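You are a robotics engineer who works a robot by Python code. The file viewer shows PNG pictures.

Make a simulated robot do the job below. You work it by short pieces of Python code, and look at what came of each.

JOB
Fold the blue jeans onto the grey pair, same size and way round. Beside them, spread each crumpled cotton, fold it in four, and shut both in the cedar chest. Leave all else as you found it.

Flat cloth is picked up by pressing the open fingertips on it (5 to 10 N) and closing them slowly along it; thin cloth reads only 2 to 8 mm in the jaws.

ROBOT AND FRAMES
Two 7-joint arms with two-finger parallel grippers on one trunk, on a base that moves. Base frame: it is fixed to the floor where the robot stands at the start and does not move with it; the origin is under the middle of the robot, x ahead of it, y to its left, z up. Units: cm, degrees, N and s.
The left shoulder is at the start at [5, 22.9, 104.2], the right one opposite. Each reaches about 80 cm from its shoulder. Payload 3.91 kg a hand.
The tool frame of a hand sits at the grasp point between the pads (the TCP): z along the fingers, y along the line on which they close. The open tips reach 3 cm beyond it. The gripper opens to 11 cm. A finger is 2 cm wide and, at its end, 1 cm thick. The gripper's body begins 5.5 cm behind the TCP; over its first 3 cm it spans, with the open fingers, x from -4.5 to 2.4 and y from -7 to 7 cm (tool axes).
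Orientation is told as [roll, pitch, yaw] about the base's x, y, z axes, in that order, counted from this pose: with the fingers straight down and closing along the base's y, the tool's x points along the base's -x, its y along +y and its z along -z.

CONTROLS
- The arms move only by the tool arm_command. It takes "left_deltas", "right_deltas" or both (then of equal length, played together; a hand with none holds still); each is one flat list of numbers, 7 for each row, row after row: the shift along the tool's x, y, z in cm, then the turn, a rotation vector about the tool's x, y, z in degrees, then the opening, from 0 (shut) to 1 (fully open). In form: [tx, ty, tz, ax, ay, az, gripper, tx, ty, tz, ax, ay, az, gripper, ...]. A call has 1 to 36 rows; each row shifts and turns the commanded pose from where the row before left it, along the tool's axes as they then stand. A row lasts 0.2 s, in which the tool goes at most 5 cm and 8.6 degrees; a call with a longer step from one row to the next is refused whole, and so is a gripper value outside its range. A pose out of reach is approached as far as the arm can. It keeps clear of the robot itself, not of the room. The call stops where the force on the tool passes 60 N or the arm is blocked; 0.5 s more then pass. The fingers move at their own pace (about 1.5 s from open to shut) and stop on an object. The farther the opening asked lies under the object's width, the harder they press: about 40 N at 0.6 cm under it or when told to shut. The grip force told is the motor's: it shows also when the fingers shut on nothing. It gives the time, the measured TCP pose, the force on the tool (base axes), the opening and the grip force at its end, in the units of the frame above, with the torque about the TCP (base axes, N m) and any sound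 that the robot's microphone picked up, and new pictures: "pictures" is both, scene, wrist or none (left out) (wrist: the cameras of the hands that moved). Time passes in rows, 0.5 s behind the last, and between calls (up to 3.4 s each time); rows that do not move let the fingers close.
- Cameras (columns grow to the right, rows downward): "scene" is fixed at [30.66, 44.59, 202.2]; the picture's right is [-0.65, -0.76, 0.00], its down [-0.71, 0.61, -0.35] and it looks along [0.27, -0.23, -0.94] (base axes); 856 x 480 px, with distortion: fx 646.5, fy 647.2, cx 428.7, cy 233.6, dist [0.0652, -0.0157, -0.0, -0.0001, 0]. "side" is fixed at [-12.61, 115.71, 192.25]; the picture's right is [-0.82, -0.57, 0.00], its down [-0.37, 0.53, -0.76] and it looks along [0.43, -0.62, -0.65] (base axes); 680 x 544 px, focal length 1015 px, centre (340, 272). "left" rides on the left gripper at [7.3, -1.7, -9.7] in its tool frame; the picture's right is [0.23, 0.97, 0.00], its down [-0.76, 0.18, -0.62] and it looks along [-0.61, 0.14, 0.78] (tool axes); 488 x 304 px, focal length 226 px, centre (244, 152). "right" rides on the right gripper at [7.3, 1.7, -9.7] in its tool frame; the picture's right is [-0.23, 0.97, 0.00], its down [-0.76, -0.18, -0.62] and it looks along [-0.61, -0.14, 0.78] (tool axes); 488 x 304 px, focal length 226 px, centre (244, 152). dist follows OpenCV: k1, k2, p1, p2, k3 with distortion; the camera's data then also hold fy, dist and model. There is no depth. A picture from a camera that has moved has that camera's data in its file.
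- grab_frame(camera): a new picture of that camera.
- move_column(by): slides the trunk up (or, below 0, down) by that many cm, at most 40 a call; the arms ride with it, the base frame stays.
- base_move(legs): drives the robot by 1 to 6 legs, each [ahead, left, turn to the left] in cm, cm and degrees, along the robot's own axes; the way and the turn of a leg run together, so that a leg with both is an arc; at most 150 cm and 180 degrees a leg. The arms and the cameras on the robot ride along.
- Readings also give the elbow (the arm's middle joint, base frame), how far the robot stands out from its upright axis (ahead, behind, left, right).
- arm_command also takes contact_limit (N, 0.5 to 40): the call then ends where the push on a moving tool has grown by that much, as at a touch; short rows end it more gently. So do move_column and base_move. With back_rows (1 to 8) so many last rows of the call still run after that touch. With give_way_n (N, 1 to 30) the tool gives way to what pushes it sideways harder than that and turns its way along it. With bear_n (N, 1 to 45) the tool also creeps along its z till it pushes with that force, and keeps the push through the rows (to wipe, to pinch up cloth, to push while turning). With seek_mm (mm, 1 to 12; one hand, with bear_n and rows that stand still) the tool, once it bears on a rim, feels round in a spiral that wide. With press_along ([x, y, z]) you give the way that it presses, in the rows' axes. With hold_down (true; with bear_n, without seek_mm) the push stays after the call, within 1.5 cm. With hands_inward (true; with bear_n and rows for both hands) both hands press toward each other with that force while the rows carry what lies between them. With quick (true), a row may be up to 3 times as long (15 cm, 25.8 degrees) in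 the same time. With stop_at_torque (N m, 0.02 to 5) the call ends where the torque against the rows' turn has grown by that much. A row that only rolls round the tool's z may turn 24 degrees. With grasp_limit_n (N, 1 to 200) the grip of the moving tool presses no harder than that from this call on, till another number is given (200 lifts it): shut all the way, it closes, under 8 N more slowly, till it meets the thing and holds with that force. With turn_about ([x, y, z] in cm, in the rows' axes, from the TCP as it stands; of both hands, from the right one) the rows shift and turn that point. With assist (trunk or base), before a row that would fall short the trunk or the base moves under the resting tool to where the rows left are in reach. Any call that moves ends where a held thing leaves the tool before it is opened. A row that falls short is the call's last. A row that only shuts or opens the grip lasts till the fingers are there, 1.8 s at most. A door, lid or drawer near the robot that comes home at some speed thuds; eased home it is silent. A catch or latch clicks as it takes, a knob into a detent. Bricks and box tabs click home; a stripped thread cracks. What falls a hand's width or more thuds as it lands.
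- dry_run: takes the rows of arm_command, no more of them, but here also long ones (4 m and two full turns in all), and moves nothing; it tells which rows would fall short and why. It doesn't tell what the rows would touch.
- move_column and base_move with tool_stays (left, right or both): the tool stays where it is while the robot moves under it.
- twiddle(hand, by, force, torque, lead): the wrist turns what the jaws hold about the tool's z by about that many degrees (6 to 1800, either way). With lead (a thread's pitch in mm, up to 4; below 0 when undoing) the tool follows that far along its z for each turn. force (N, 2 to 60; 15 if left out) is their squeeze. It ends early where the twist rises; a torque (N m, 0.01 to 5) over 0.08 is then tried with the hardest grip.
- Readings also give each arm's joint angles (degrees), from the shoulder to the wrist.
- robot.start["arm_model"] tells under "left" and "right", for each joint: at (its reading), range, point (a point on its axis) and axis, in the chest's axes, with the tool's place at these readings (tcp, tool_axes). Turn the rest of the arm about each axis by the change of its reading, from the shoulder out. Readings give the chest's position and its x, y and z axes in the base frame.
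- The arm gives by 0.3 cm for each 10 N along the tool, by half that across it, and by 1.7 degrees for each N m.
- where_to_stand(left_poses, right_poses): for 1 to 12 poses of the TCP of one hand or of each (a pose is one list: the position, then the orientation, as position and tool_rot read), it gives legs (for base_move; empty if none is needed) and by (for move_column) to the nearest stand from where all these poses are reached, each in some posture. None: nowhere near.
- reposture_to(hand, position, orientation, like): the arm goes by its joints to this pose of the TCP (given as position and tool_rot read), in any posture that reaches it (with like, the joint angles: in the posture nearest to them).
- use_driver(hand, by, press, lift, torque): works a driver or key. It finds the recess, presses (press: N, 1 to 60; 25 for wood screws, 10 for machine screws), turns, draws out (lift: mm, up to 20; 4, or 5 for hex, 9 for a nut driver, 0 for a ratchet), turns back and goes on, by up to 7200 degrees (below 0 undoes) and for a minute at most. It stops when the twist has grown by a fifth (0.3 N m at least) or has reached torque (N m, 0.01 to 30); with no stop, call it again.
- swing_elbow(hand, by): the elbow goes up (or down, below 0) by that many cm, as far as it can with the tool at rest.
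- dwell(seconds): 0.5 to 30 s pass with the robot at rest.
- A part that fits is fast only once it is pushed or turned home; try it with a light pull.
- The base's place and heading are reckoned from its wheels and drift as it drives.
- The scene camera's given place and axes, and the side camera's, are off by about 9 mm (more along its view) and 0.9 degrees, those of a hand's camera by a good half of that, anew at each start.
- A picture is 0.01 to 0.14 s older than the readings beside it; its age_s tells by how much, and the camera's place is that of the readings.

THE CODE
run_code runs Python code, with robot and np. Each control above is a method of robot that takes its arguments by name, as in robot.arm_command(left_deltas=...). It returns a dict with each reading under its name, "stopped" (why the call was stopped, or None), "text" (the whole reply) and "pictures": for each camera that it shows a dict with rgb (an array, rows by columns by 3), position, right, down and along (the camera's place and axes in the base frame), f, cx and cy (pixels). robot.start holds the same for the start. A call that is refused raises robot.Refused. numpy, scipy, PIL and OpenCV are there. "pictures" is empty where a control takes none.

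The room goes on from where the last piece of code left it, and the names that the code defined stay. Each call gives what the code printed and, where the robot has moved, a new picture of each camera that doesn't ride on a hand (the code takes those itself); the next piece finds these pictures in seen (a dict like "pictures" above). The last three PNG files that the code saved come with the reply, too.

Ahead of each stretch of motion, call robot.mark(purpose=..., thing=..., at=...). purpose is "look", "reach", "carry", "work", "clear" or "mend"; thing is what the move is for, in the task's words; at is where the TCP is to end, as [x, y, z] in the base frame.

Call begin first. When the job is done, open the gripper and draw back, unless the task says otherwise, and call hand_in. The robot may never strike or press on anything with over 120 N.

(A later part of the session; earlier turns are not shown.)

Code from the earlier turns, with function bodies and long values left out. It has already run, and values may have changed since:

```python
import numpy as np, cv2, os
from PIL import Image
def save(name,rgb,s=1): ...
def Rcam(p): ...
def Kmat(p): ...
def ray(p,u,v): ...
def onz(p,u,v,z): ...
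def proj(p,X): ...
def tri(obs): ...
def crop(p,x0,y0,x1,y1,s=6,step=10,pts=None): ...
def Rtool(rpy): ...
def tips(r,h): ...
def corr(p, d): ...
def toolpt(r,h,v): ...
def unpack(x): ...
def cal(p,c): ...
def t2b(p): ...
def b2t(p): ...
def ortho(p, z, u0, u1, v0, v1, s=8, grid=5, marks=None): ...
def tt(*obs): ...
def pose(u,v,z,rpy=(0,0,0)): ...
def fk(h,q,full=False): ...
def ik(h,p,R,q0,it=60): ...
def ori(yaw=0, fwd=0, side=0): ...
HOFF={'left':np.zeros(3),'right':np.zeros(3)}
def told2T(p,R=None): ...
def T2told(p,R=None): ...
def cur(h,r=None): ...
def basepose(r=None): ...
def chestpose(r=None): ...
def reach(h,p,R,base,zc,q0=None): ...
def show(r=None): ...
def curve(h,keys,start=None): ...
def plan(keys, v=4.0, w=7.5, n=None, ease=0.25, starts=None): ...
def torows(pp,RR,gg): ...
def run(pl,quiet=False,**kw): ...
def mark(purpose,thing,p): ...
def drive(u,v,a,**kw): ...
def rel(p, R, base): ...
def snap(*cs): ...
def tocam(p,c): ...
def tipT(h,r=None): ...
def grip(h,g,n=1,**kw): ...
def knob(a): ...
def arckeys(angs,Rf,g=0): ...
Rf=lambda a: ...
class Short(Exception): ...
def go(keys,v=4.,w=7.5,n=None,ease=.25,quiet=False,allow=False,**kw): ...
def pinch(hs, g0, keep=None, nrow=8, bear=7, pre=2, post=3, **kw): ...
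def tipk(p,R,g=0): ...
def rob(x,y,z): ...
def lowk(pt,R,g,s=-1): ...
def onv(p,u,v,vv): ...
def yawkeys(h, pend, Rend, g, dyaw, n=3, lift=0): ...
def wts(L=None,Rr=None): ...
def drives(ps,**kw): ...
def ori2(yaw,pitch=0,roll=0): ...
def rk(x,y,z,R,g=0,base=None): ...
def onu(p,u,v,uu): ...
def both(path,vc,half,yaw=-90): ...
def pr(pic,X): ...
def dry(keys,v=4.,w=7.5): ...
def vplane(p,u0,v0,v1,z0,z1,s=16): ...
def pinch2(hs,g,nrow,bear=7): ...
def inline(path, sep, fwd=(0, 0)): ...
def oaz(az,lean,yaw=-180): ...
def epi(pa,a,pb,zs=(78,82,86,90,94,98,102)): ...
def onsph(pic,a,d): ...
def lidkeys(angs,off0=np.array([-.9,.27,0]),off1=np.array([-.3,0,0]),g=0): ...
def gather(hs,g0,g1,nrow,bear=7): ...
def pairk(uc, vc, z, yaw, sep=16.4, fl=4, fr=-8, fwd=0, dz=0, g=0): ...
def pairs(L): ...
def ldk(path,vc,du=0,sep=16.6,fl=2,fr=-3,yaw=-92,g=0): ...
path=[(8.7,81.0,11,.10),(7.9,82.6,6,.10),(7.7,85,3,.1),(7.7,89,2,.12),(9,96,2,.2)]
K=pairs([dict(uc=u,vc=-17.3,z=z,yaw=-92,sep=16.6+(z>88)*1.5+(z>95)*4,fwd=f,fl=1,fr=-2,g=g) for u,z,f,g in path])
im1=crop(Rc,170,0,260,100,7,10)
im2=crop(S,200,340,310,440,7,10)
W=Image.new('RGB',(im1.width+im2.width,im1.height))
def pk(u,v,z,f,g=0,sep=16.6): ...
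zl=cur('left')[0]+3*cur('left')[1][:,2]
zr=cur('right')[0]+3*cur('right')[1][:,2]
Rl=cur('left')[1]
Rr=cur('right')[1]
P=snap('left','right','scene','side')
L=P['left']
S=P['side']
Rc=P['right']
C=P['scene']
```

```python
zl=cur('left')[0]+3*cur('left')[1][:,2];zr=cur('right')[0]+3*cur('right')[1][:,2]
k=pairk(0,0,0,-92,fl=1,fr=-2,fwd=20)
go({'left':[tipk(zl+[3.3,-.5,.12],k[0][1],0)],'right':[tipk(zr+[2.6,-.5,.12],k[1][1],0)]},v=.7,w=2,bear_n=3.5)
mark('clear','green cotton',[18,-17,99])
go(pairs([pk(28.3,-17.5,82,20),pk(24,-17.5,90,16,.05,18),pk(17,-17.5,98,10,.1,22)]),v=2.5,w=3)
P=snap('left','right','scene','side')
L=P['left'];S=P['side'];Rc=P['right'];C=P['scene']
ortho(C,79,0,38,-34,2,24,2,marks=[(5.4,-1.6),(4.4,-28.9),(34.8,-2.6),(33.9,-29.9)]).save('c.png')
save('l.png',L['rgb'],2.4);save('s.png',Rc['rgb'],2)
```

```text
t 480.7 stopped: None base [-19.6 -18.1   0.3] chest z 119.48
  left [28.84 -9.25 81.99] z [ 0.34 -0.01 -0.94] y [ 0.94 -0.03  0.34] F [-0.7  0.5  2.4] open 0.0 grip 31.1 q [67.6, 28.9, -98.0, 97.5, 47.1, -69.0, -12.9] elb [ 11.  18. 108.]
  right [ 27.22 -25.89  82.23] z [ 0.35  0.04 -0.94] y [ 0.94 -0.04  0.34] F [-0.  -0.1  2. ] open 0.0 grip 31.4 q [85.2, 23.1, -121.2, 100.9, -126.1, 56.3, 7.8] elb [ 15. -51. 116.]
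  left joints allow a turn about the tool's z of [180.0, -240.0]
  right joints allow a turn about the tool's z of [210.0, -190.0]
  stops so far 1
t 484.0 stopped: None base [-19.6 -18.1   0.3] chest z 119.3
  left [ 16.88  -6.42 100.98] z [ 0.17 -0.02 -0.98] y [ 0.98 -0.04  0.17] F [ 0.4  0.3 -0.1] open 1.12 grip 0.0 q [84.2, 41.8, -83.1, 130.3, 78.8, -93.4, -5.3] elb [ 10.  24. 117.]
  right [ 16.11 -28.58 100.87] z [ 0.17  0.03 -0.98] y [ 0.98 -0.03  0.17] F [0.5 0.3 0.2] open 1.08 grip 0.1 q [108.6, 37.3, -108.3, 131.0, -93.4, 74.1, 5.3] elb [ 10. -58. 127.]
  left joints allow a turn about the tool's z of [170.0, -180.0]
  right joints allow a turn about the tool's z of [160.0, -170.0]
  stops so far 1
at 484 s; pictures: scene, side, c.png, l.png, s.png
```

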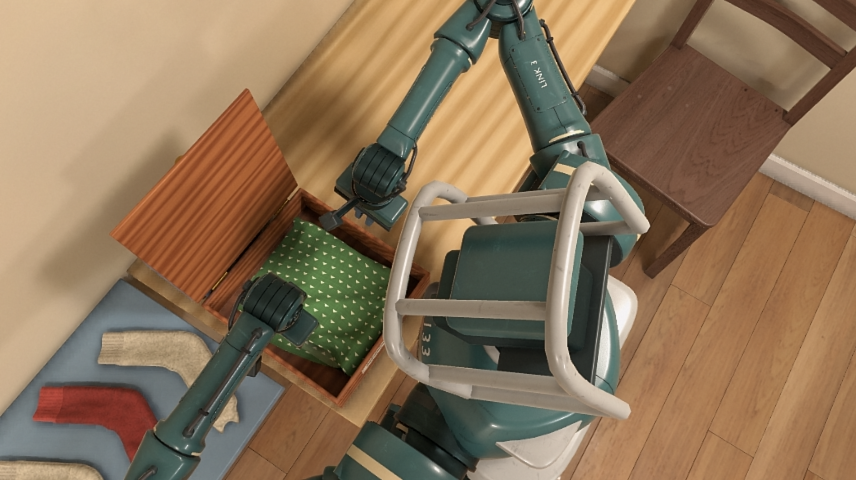

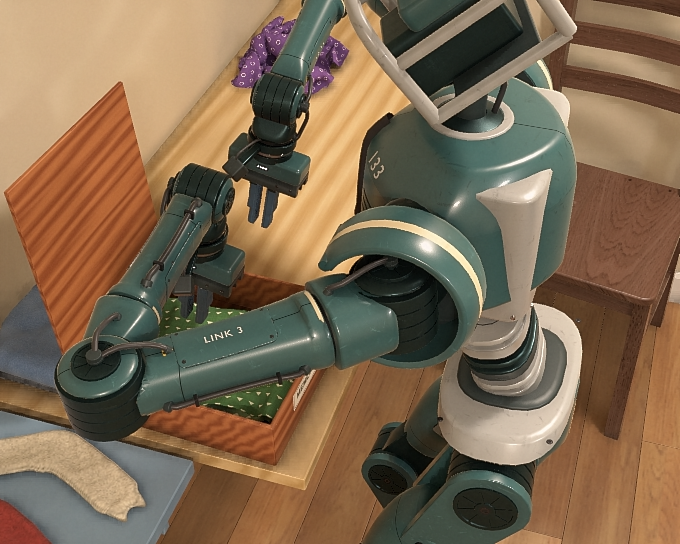

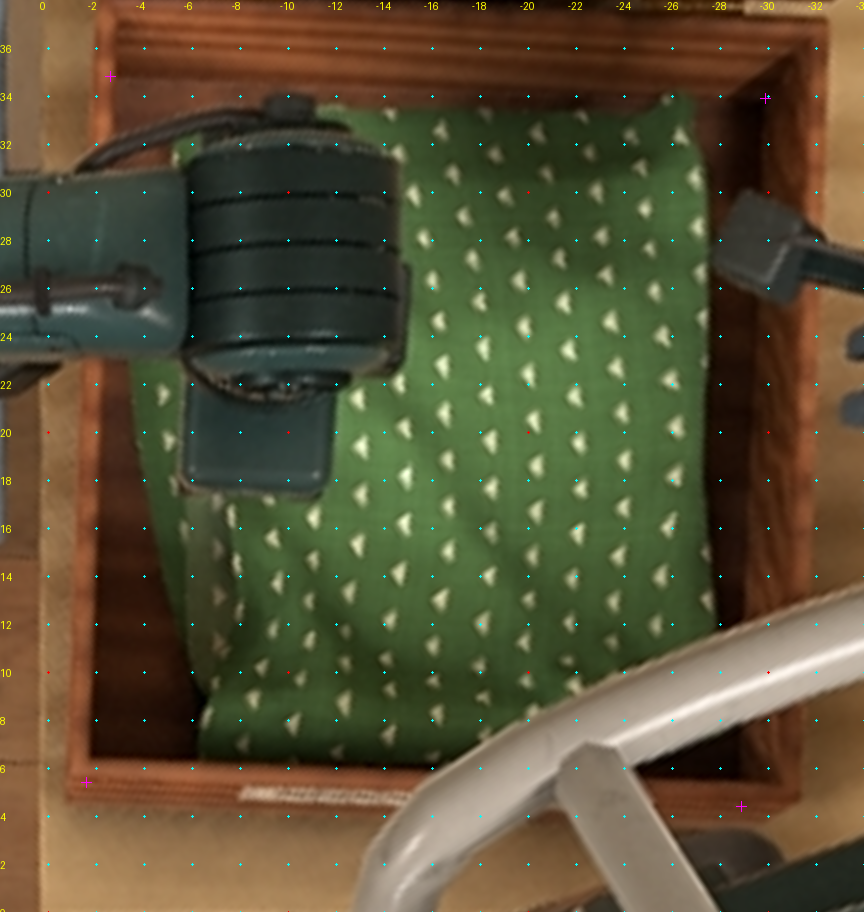

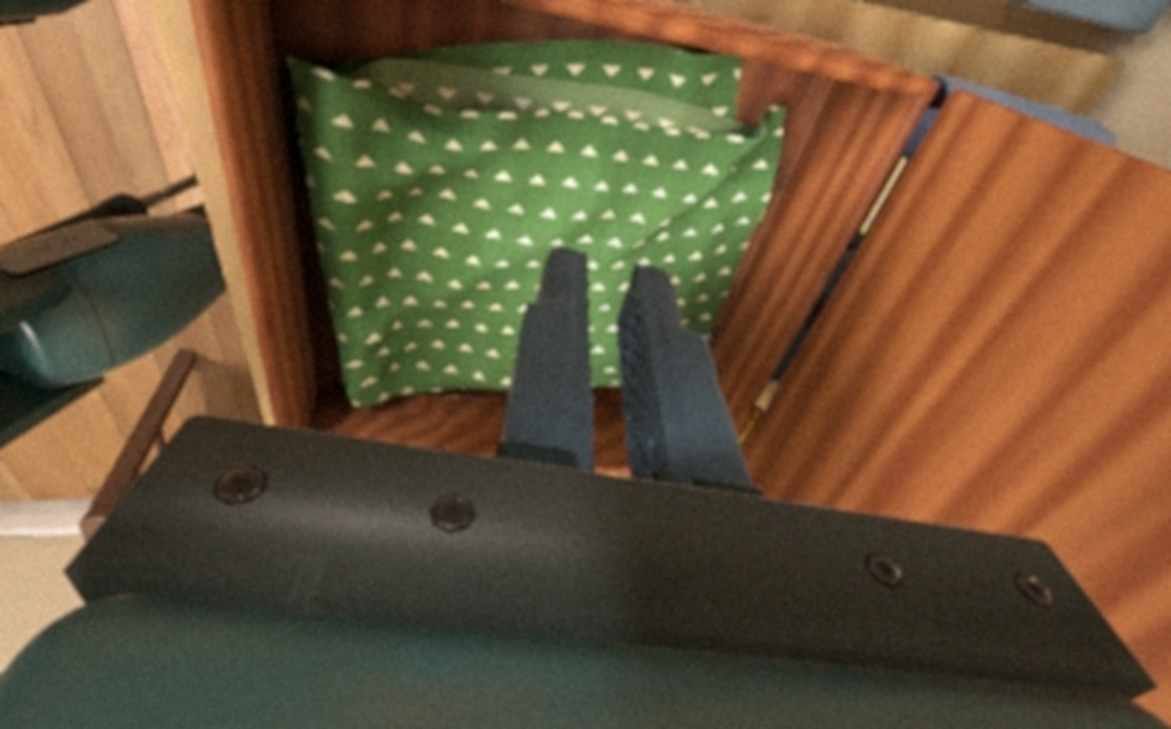

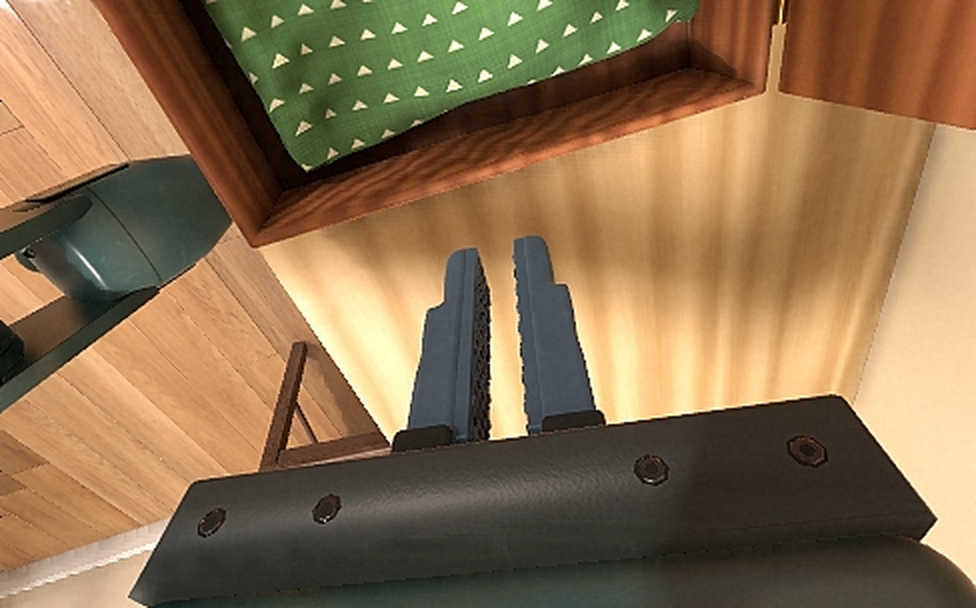

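```python
mark('reach','purple cotton',[19,-70,101])
drive(-17.6,-59.8,0.3)
P=snap('left','right','scene','side')
L=P['left'];S=P['side'];Rc=P['right'];C=P['scene']
tp=np.vstack([tipT('left'),tipT('right')])
ortho(C,79,0,38,-34,2,22,2,marks=[(5.4,-1.6),(4.4,-28.9),(34.8,-2.6),(33.9,-29.9)]).save('c.png')
crop(S,220,0,400,240,4,20,pts=pr(S,tp)).save('l.png');save('s.png',Rc['rgb'],2)
```

```text
t 488.3 stopped: None base [-17.  -59.2   1.8] chest z 119.29
  left [ 19.14 -46.87 100.96] z [ 0.17 -0.02 -0.98] y [ 0.98 -0.02  0.17] F [0.1 0.4 0. ] open 1.12 grip 0.1 q [84.2, 41.8, -83.1, 130.3, 78.8, -93.4, -5.3] elb [ 11. -16. 117.]
  right [ 18.86 -69.05 100.86] z [ 0.17  0.03 -0.98] y [ 0.99 -0.01  0.17] F [0.9 0.5 0.3] open 1.08 grip 0.1 q [108.6, 37.3, -108.3, 131.0, -93.4, 74.0, 5.3] elb [ 14. -98. 127.]
  stops so far 1
at 488 s; pictures: scene, side, c.png, l.png, s.png
```

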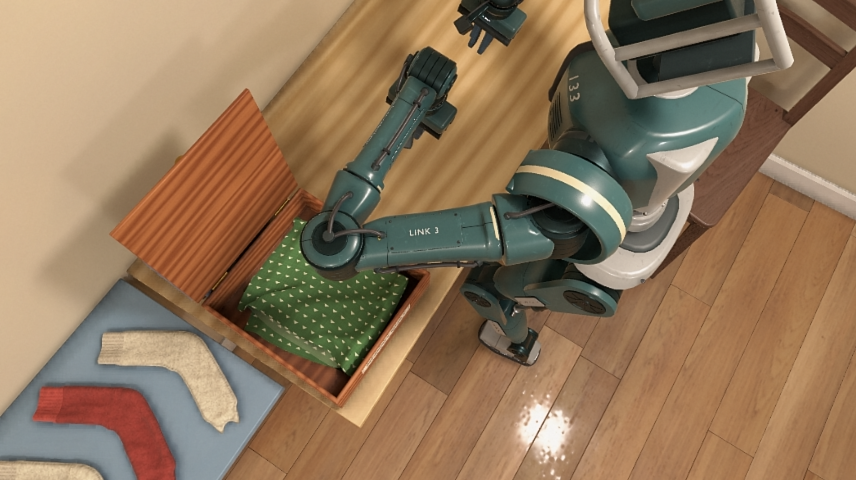

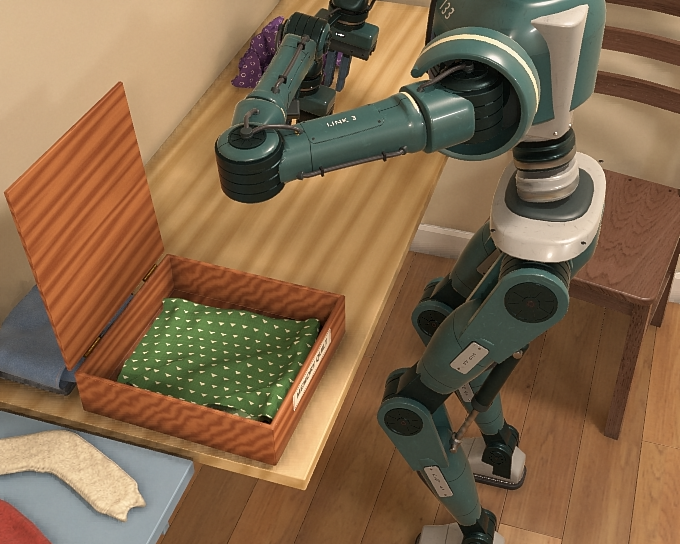

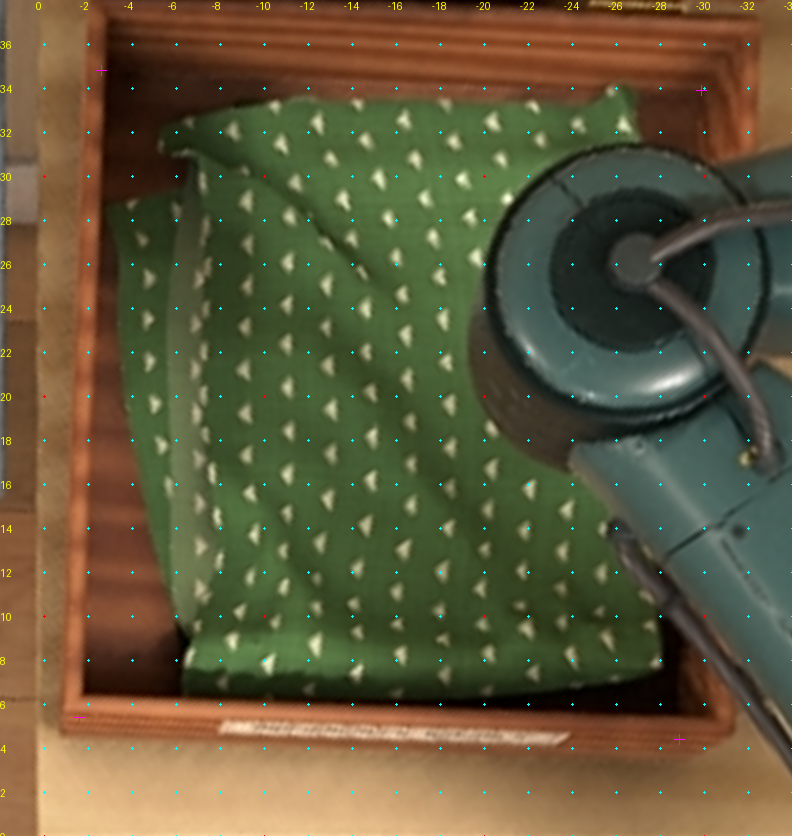

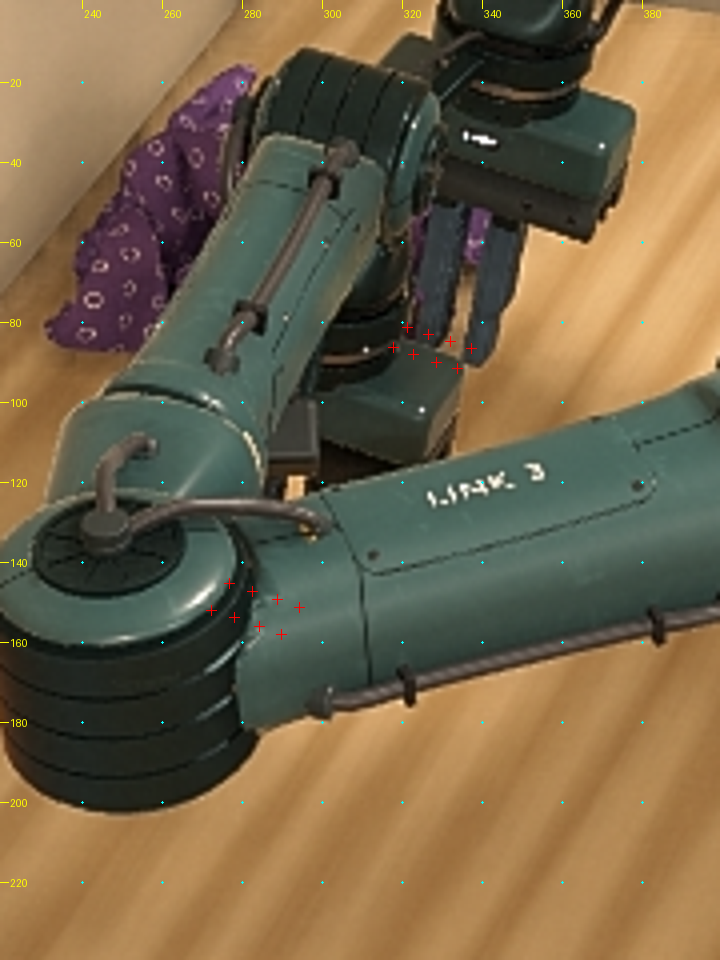

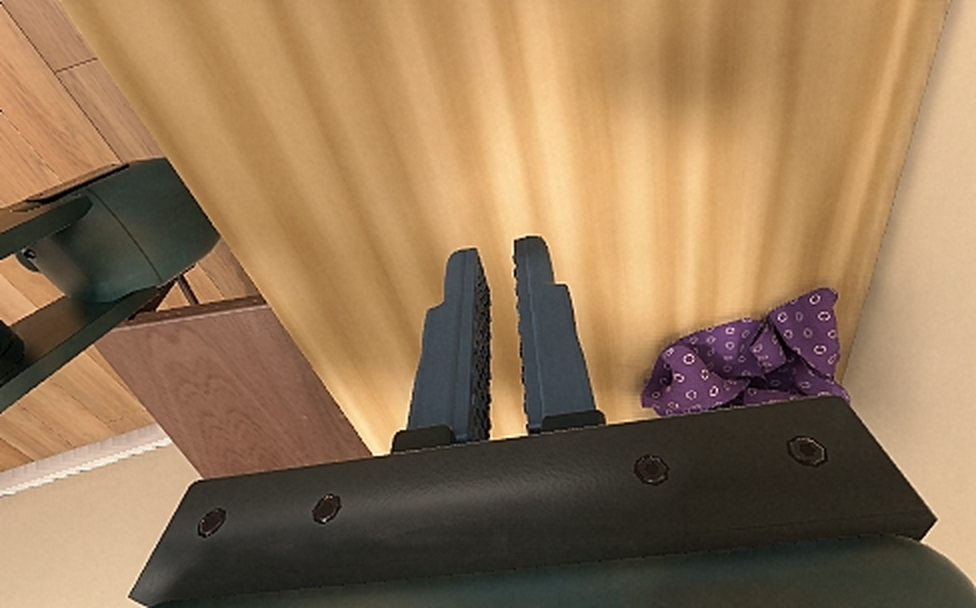

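```python
HOFF['left']=HOFF['left']+np.array([-.8,0,0]);HOFF['right']=HOFF['right']+np.array([-.8,0,0])
R0=snap('right')['right']
mark('reach','purple cotton',[38,-95,99])
K={'right':[tipk([29,-83,98.5],ori(-80,16),.2),tipk([39,-95,97],ori(-70,24),.3)]}
go(K,v=4,w=6)
P=snap('left','right','scene','side');R1=P['right']
save('s.png',R1['rgb'],2.5)
ortho(R1,79.5,26,56,-126,-90,28,2).save('c.png')
```

```text
t 491.0 stopped: None base [-17.  -59.2   1.8] chest z 119.37
  left [ 18.34 -46.93 100.95] z [ 0.17 -0.02 -0.98] y [ 0.98 -0.02  0.17] F [0.1 0.4 0.2] open 1.12 grip 0.0 q [84.1, 41.8, -83.2, 130.3, 78.6, -93.3, -5.3] elb [ 11. -16. 117.]
  right [ 37.74 -95.08  99.66] z [ 0.41 -0.   -0.91] y [0.86 0.34 0.38] F [0.2 0.3 0.4] open 3.24 grip 0.1 q [106.5, 64.7, -115.7, 97.5, -99.2, 58.8, -72.2] elb [   4. -109.  123.]
  right joints allow a turn about the tool's z of [240.0, -100.0]
  stops so far 1
at 491 s; pictures: scene, side, s.png, c.png
```

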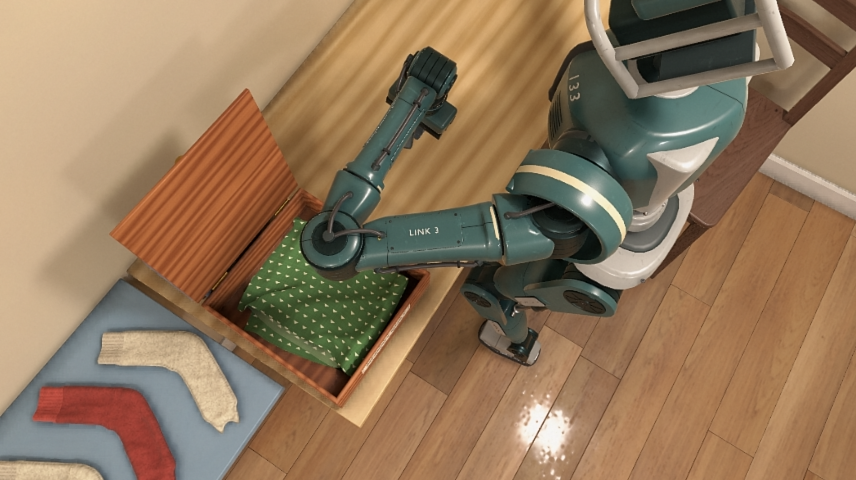

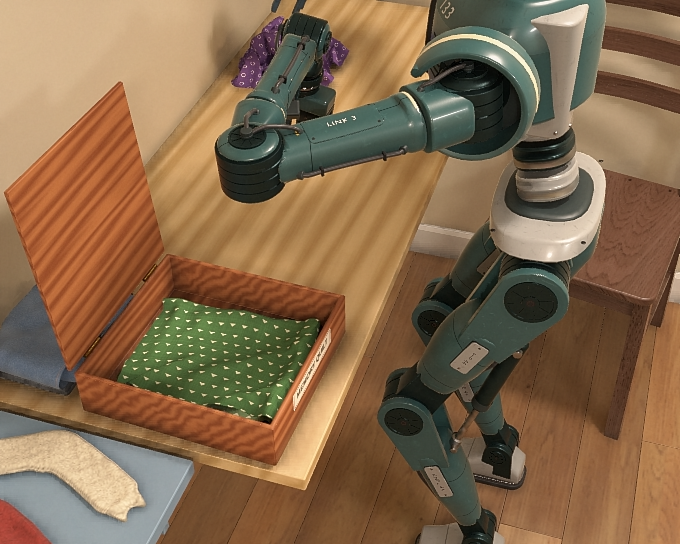

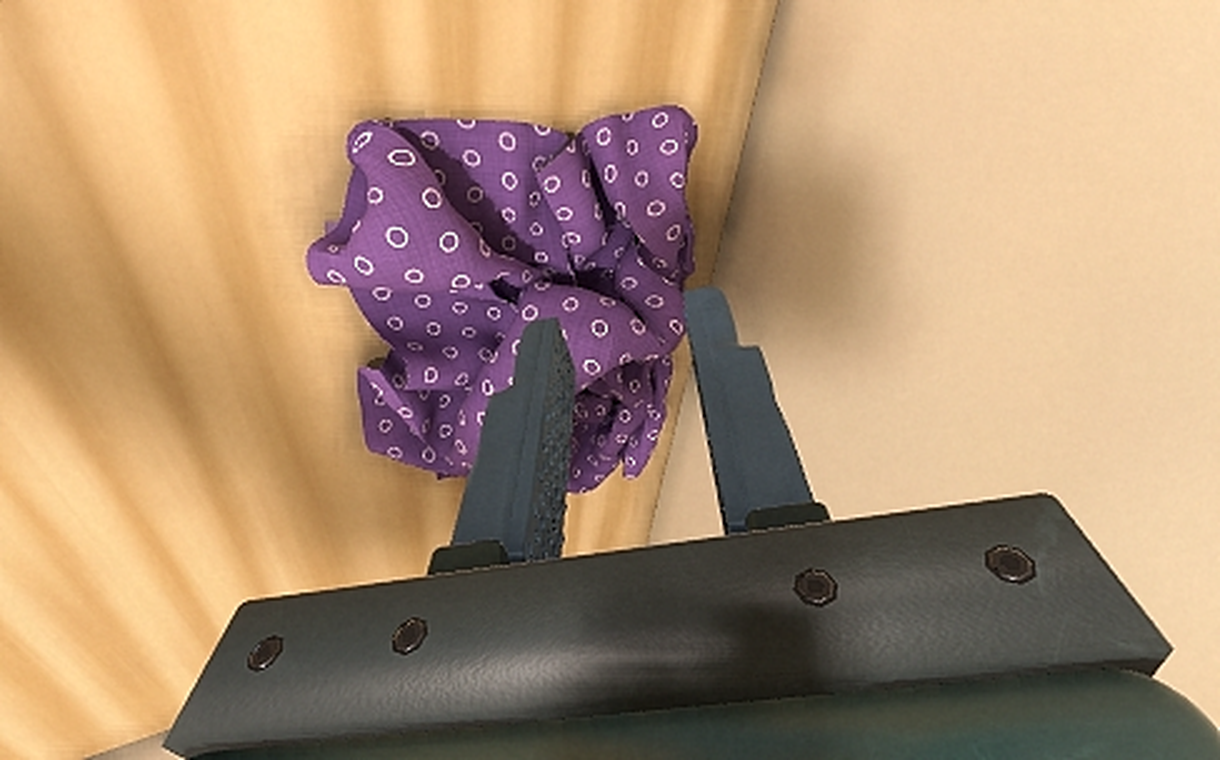

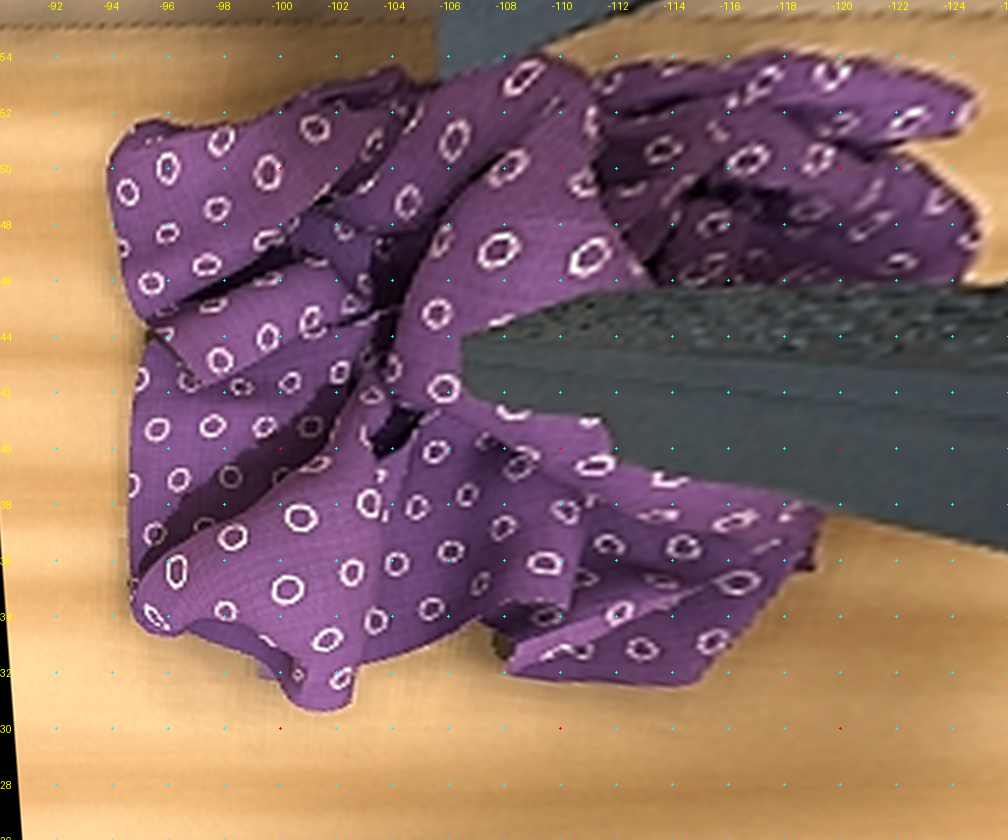

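```python
ims=[snap('right')['right']['rgb'].astype(float) for i in range(4)]
R1['rgb']=np.mean(ims,0).astype(np.uint8)
crop(R1,115,35,205,125,11,10).save('c.png')
crop(R1,200,35,290,125,11,10).save('s.png')
crop(R1,130,120,280,205,8,10).save('l.png')
```

```text
at 491 s; pictures: c.png, s.png, l.png
```

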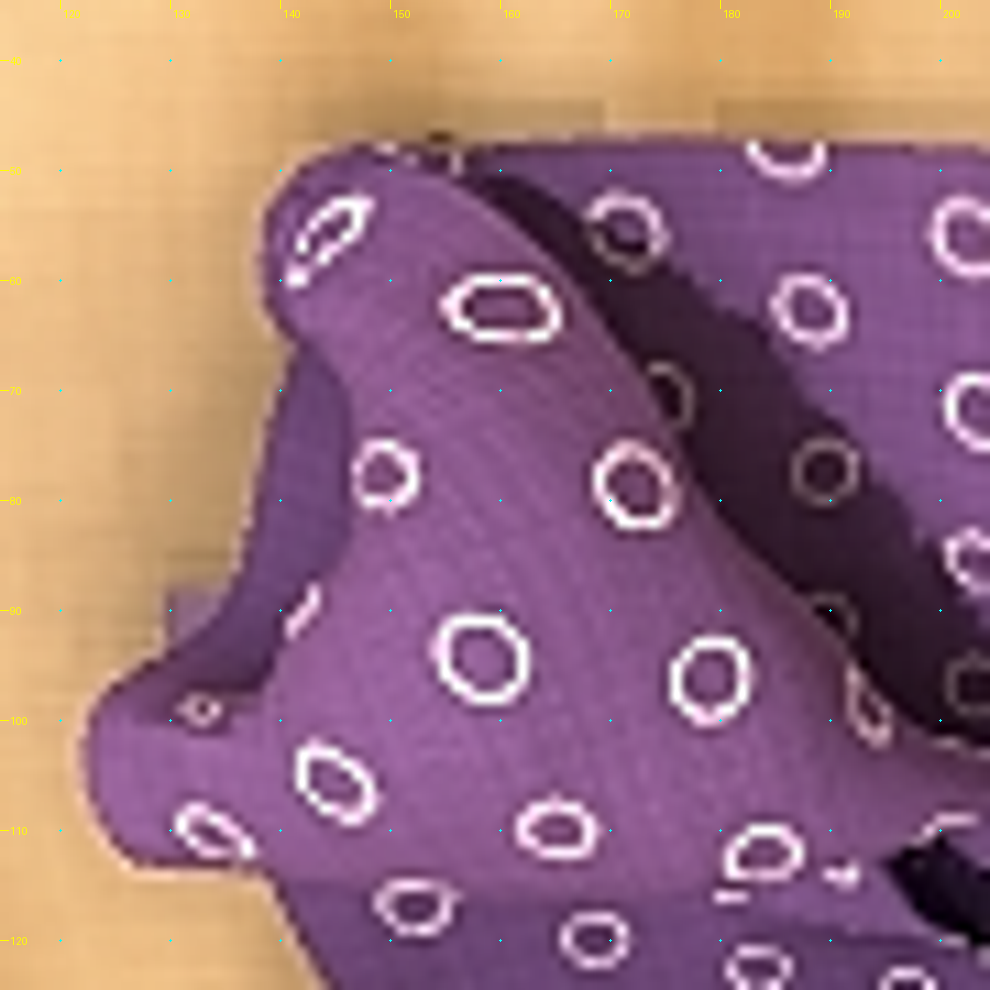

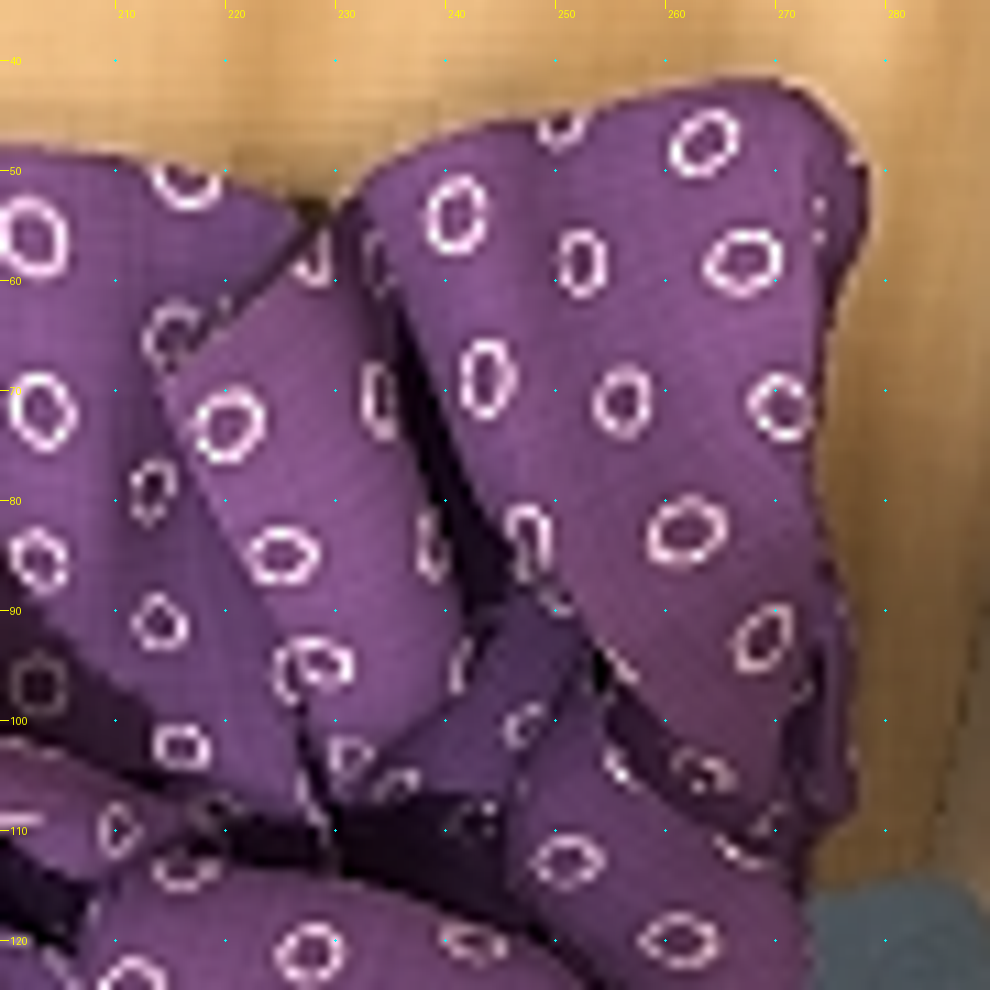

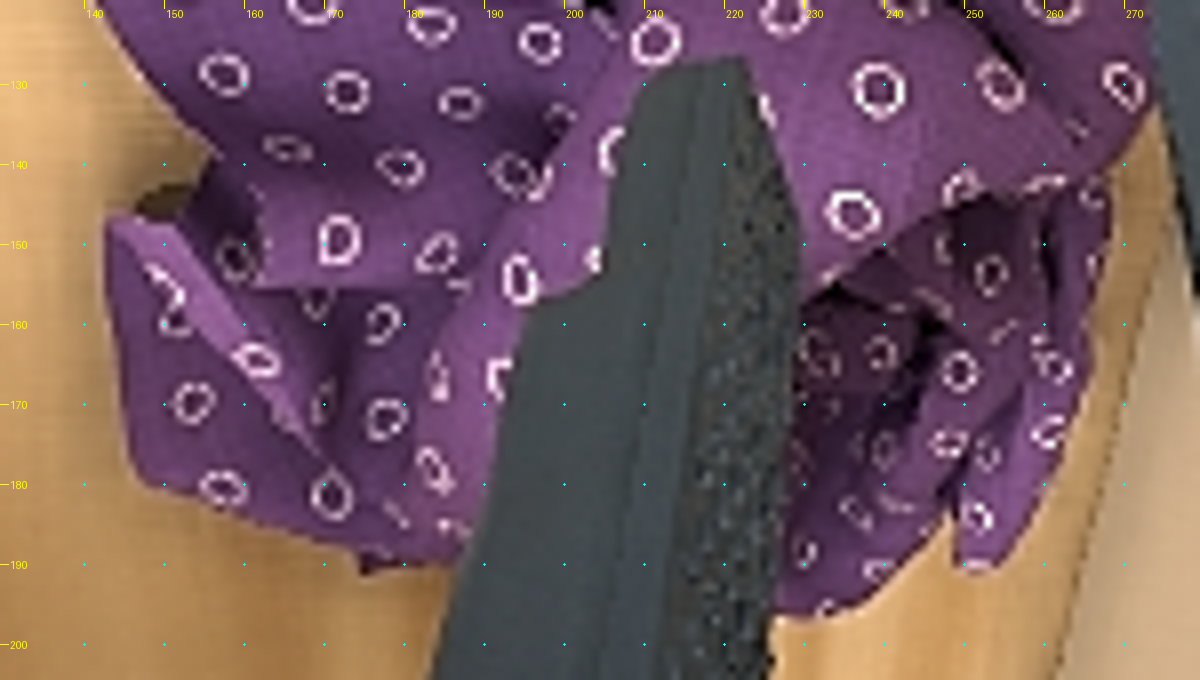

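```python
crop(R0,315,135,430,215,9,10).save('c.png')
for a in ((160,62),(172,79),(179,96),(158,94),(227,121),(239,131),(220,73)):
    print(a,epi(R1,a,R0,zs=(78,80,82,84,86)))
```

```text
(160, 62) [(78, [35.7, -96.7, 78.0], [341.0, 172.0]), (80, [35.5, -96.1, 80.0], [345.0, 176.0]), (82, [35.3, -95.4, 82.0], [350.0, 181.0]), (84, [35.1, -94.7, 84.0], [354.0, 186.0]), (86, [34.9, -94.1, 86.0], [360.0, 191.0])]
(172, 79) [(78, [37.0, -99.0, 78.0], [347.0, 178.0]), (80, [36.7, -98.1, 80.0], [351.0, 182.0]), (82, [36.4, -97.3, 82.0], [355.0, 186.0]), (84, [36.1, -96.5, 84.0], [359.0, 191.0]), (86, [35.8, -95.7, 86.0], [364.0, 196.0])]
(179, 96) [(78, [37.7, -101.4, 78.0], [350.0, 185.0]), (80, [37.4, -100.5, 80.0], [353.0, 188.0]), (82, [37.1, -99.5, 82.0], [357.0, 192.0]), (84, [36.7, -98.5, 84.0], [362.0, 197.0]), (86, [36.4, -97.5, 86.0], [367.0, 202.0])]
(158, 94) [(78, [35.0, -100.9, 78.0], [338.0, 187.0]), (80, [34.8, -100.0, 80.0], [342.0, 190.0]), (82, [34.7, -99.0, 82.0], [346.0, 194.0]), (84, [34.5, -98.1, 84.0], [351.0, 199.0]), (86, [34.4, -97.1, 86.0], [356.0, 204.0])]
(227, 121) [(78, [45.3, -106.5, 78.0], [380.0, 191.0]), (80, [44.4, -105.2, 80.0], [383.0, 194.0]), (82, [43.6, -103.9, 82.0], [386.0, 198.0]), (84, [42.7, -102.6, 84.0], [389.0, 202.0]), (86, [41.9, -101.3, 86.0], [393.0, 206.0])]
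(239, 131) [(78, [47.7, -108.9, 78.0], [389.0, 195.0]), (80, [46.7, -107.5, 80.0], [391.0, 198.0]), (82, [45.7, -106.0, 82.0], [394.0, 201.0]), (84, [44.7, -104.5, 84.0], [397.0, 205.0]), (86, [43.7, -103.0, 86.0], [401.0, 209.0])]
(220, 73) [(78, [43.6, -98.4, 78.0], [377.0, 167.0]), (80, [42.9, -97.6, 80.0], [380.0, 171.0]), (82, [42.1, -96.9, 82.0], [383.0, 176.0]), (84, [41.4, -96.1, 84.0], [387.0, 181.0]), (86, [40.7, -95.3, 86.0], [391.0, 187.0])]
at 491 s; pictures: c.png
```

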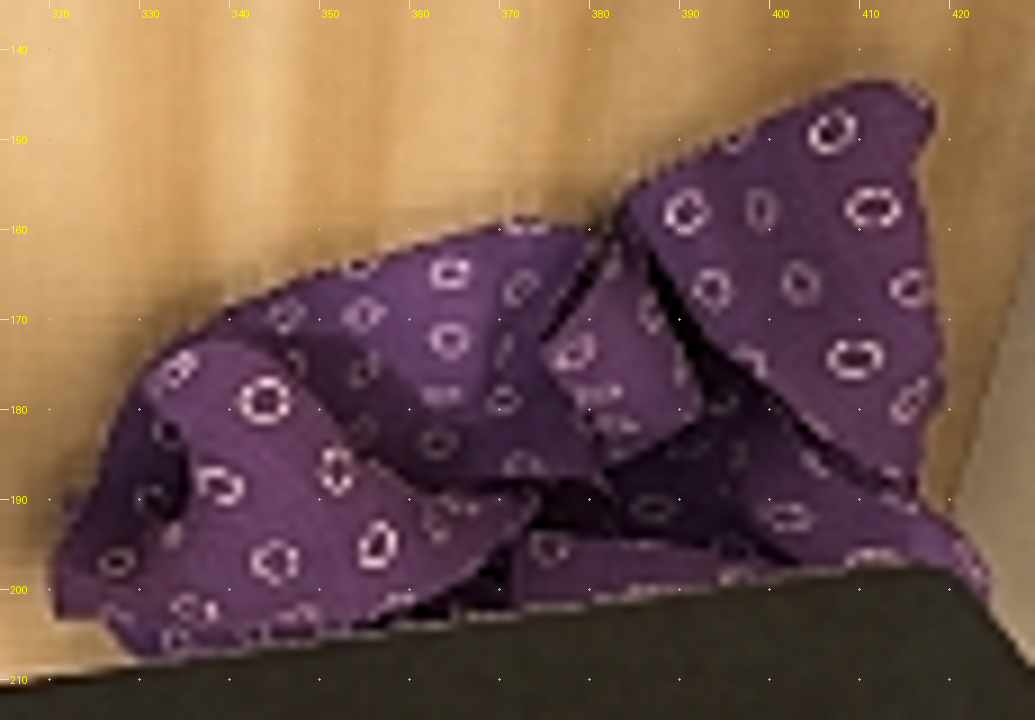

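```python
mark('reach','purple cotton',[37,-99.6,82.5])
Rg=ori(-45,6)
go({'right':[tipk([37.3,-99.2,87],ori(-50,9),.6),tipk([37.2,-99.6,83],Rg,.6),tipk([37.2,-99.6,79.5],Rg,.6)]},v=3,w=6,quiet=True)
grip('right',0,n=1)
P=snap('right');save('s.png',P['right']['rgb'],2)
```

```text
t 494.3 stopped: None base [-17.  -59.2   1.8] chest z 119.25
  left [ 18.31 -46.95 100.96] z [ 0.17 -0.02 -0.98] y [ 0.98 -0.02  0.17] F [0.3 0.5 0.2] open 1.12 grip 0.0 q [84.2, 41.8, -83.1, 130.3, 78.8, -93.4, -5.3] elb [ 11. -16. 117.]
  right [ 36.96 -99.56  82.53] z [ 0.1   0.   -0.99] y [0.7  0.71 0.07] F [0.5 0.3 0.9] open 0.28 grip 39.7 q [85.5, 52.1, -119.0, 69.2, -82.2, 53.1, -117.2] elb [  10. -105.  117.]
  left_mean force [0.09, 0.41, 0.07]
  right_mean force [0.38, 0.24, 0.54]
  right joints allow a turn about the tool's z of [290.0, -50.0]
  stops so far 1
at 494 s; pictures: scene, side, s.png
```

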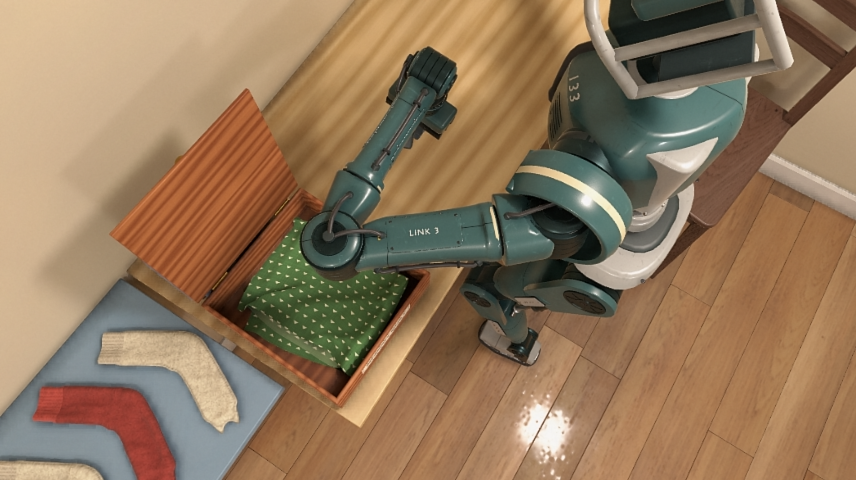

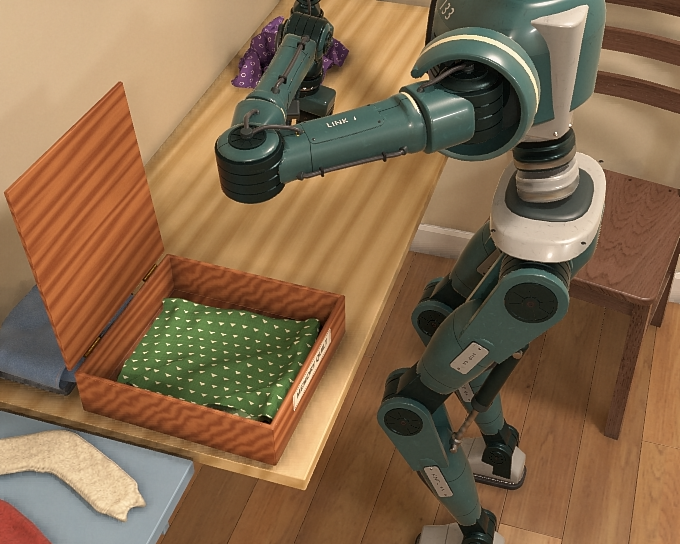

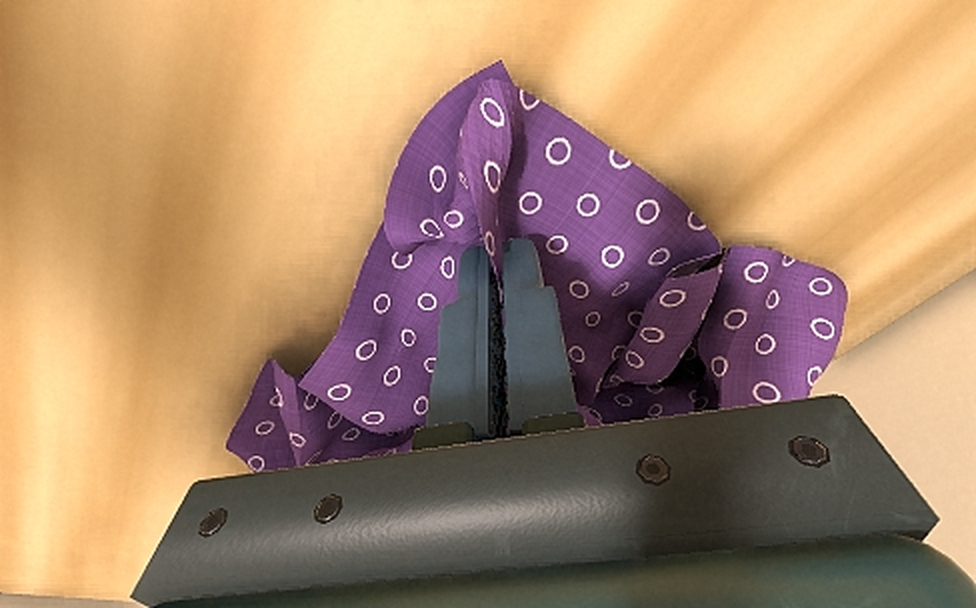

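```python
R2=P['right']
for nm,a in {'corner':(250,30),'finend':(245,40),'c1':(246,56),'c2':(246,88),'c3':(245,121),'edgeL':(200,80),'edgeR':(310,78)}.items():
    print(nm,[b2t(onz(R2,*a,z)).round(1).tolist() for z in (77.8,79,80,81,82,83)])
print(tipT('right').round(1))
crop(R2,180,20,320,140,8,10).save('s.png')
P=snap('side','scene')
crop(P['side'],270,10,360,110,9,10,pts=pr(P['side'],tipT('right'))).save('c.png')
```

```text
corner [[34.3, -94.6, 77.8], [34.0, -94.4, 79.0], [33.8, -94.3, 80.0], [33.6, -94.1, 81.0], [33.4, -94.0, 82.0], [33.2, -93.8, 83.0]]
finend [[34.3, -95.2, 77.8], [34.1, -94.9, 79.0], [33.8, -94.8, 80.0], [33.6, -94.6, 81.0], [33.4, -94.4, 82.0], [33.2, -94.2, 83.0]]
c1 [[34.9, -95.9, 77.8], [34.5, -95.6, 79.0], [34.3, -95.4, 80.0], [34.0, -95.1, 81.0], [33.8, -94.9, 82.0], [33.5, -94.6, 83.0]]
c2 [[36.0, -97.6, 77.8], [35.6, -97.2, 79.0], [35.2, -96.8, 80.0], [34.9, -96.5, 81.0], [34.5, -96.1, 82.0], [34.2, -95.7, 83.0]]
c3 [[37.3, -99.9, 77.8], [36.8, -99.3, 79.0], [36.3, -98.7, 80.0], [35.9, -98.2, 81.0], [35.5, -97.7, 82.0], [35.0, -97.2, 83.0]]
edgeL [[33.1, -98.6, 77.8], [33.0, -98.1, 79.0], [32.8, -97.7, 80.0], [32.7, -97.2, 81.0], [32.5, -96.8, 82.0], [32.4, -96.4, 83.0]]
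edgeR [[39.3, -95.0, 77.8], [38.6, -94.8, 79.0], [38.0, -94.6, 80.0], [37.4, -94.4, 81.0], [36.9, -94.2, 82.0], [36.3, -94.1, 83.0]]
[[  36.7  -98.8   79.5]
 [  37.4  -98.    79.6]
 [  38.1 -100.2   79.6]
 [  38.8  -99.5   79.7]
 [  36.5  -98.9   79.5]
 [  35.8  -99.7   79.4]
 [  37.9 -100.4   79.6]
 [  37.2 -101.1   79.5]]
at 494 s; pictures: s.png, c.png
```

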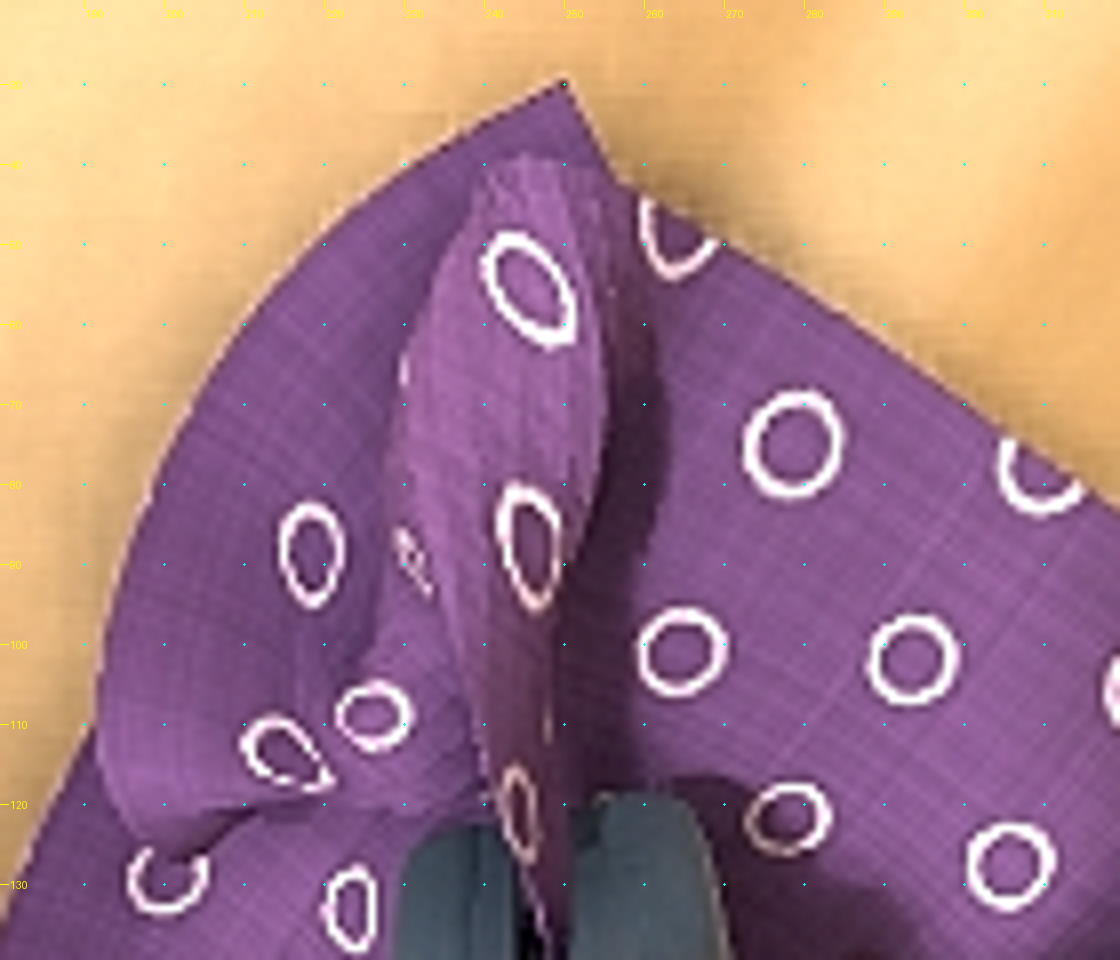

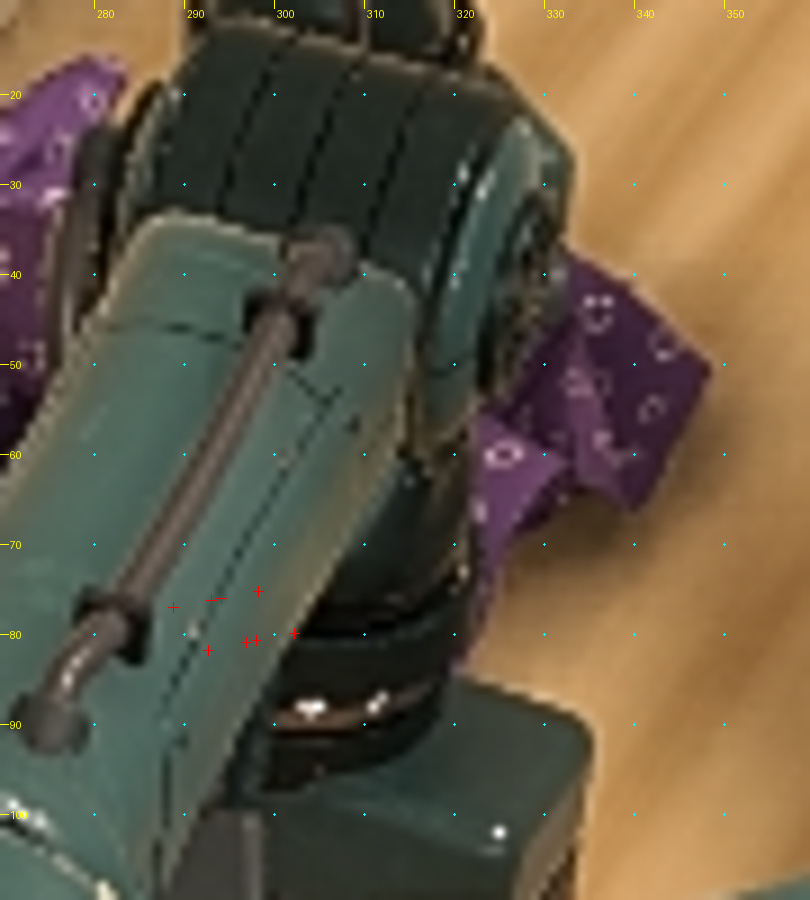

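```python
mark('work','purple cotton',[39.7,-102.6,84])
go({'right':[tipk([38.3,-100.9,81.0],Rg,0),tipk([40.0,-102.9,81.2],Rg,0)]},v=1.2)
R3=snap('right')['right'];save('s.png',R3['rgb'],2.5)
crop(R3,180,0,320,140,7,10).save('l.png')
ortho(R3,78,28,44,-106,-90,50,1).save('c.png')
```

```text
t 495.8 stopped: None base [-17.  -59.2   1.8] chest z 119.25
  left [ 18.32 -46.95 100.96] z [ 0.17 -0.02 -0.98] y [ 0.98 -0.02  0.17] F [0.1 0.5 0.1] open 1.12 grip 0.1 q [84.2, 41.8, -83.1, 130.3, 78.8, -93.4, -5.3] elb [ 11. -16. 117.]
  right [  39.68 -102.84   84.2 ] z [ 0.1   0.   -0.99] y [0.7  0.71 0.07] F [0.2 0.5 0.2] open 0.28 grip 40.0 q [84.2, 49.4, -115.5, 57.0, -76.7, 57.3, -128.1] elb [  11. -104.  116.]
  right joints allow a turn about the tool's z of [300.0, -40.0]
  stops so far 1
at 496 s; pictures: scene, side, s.png, l.png, c.png
```

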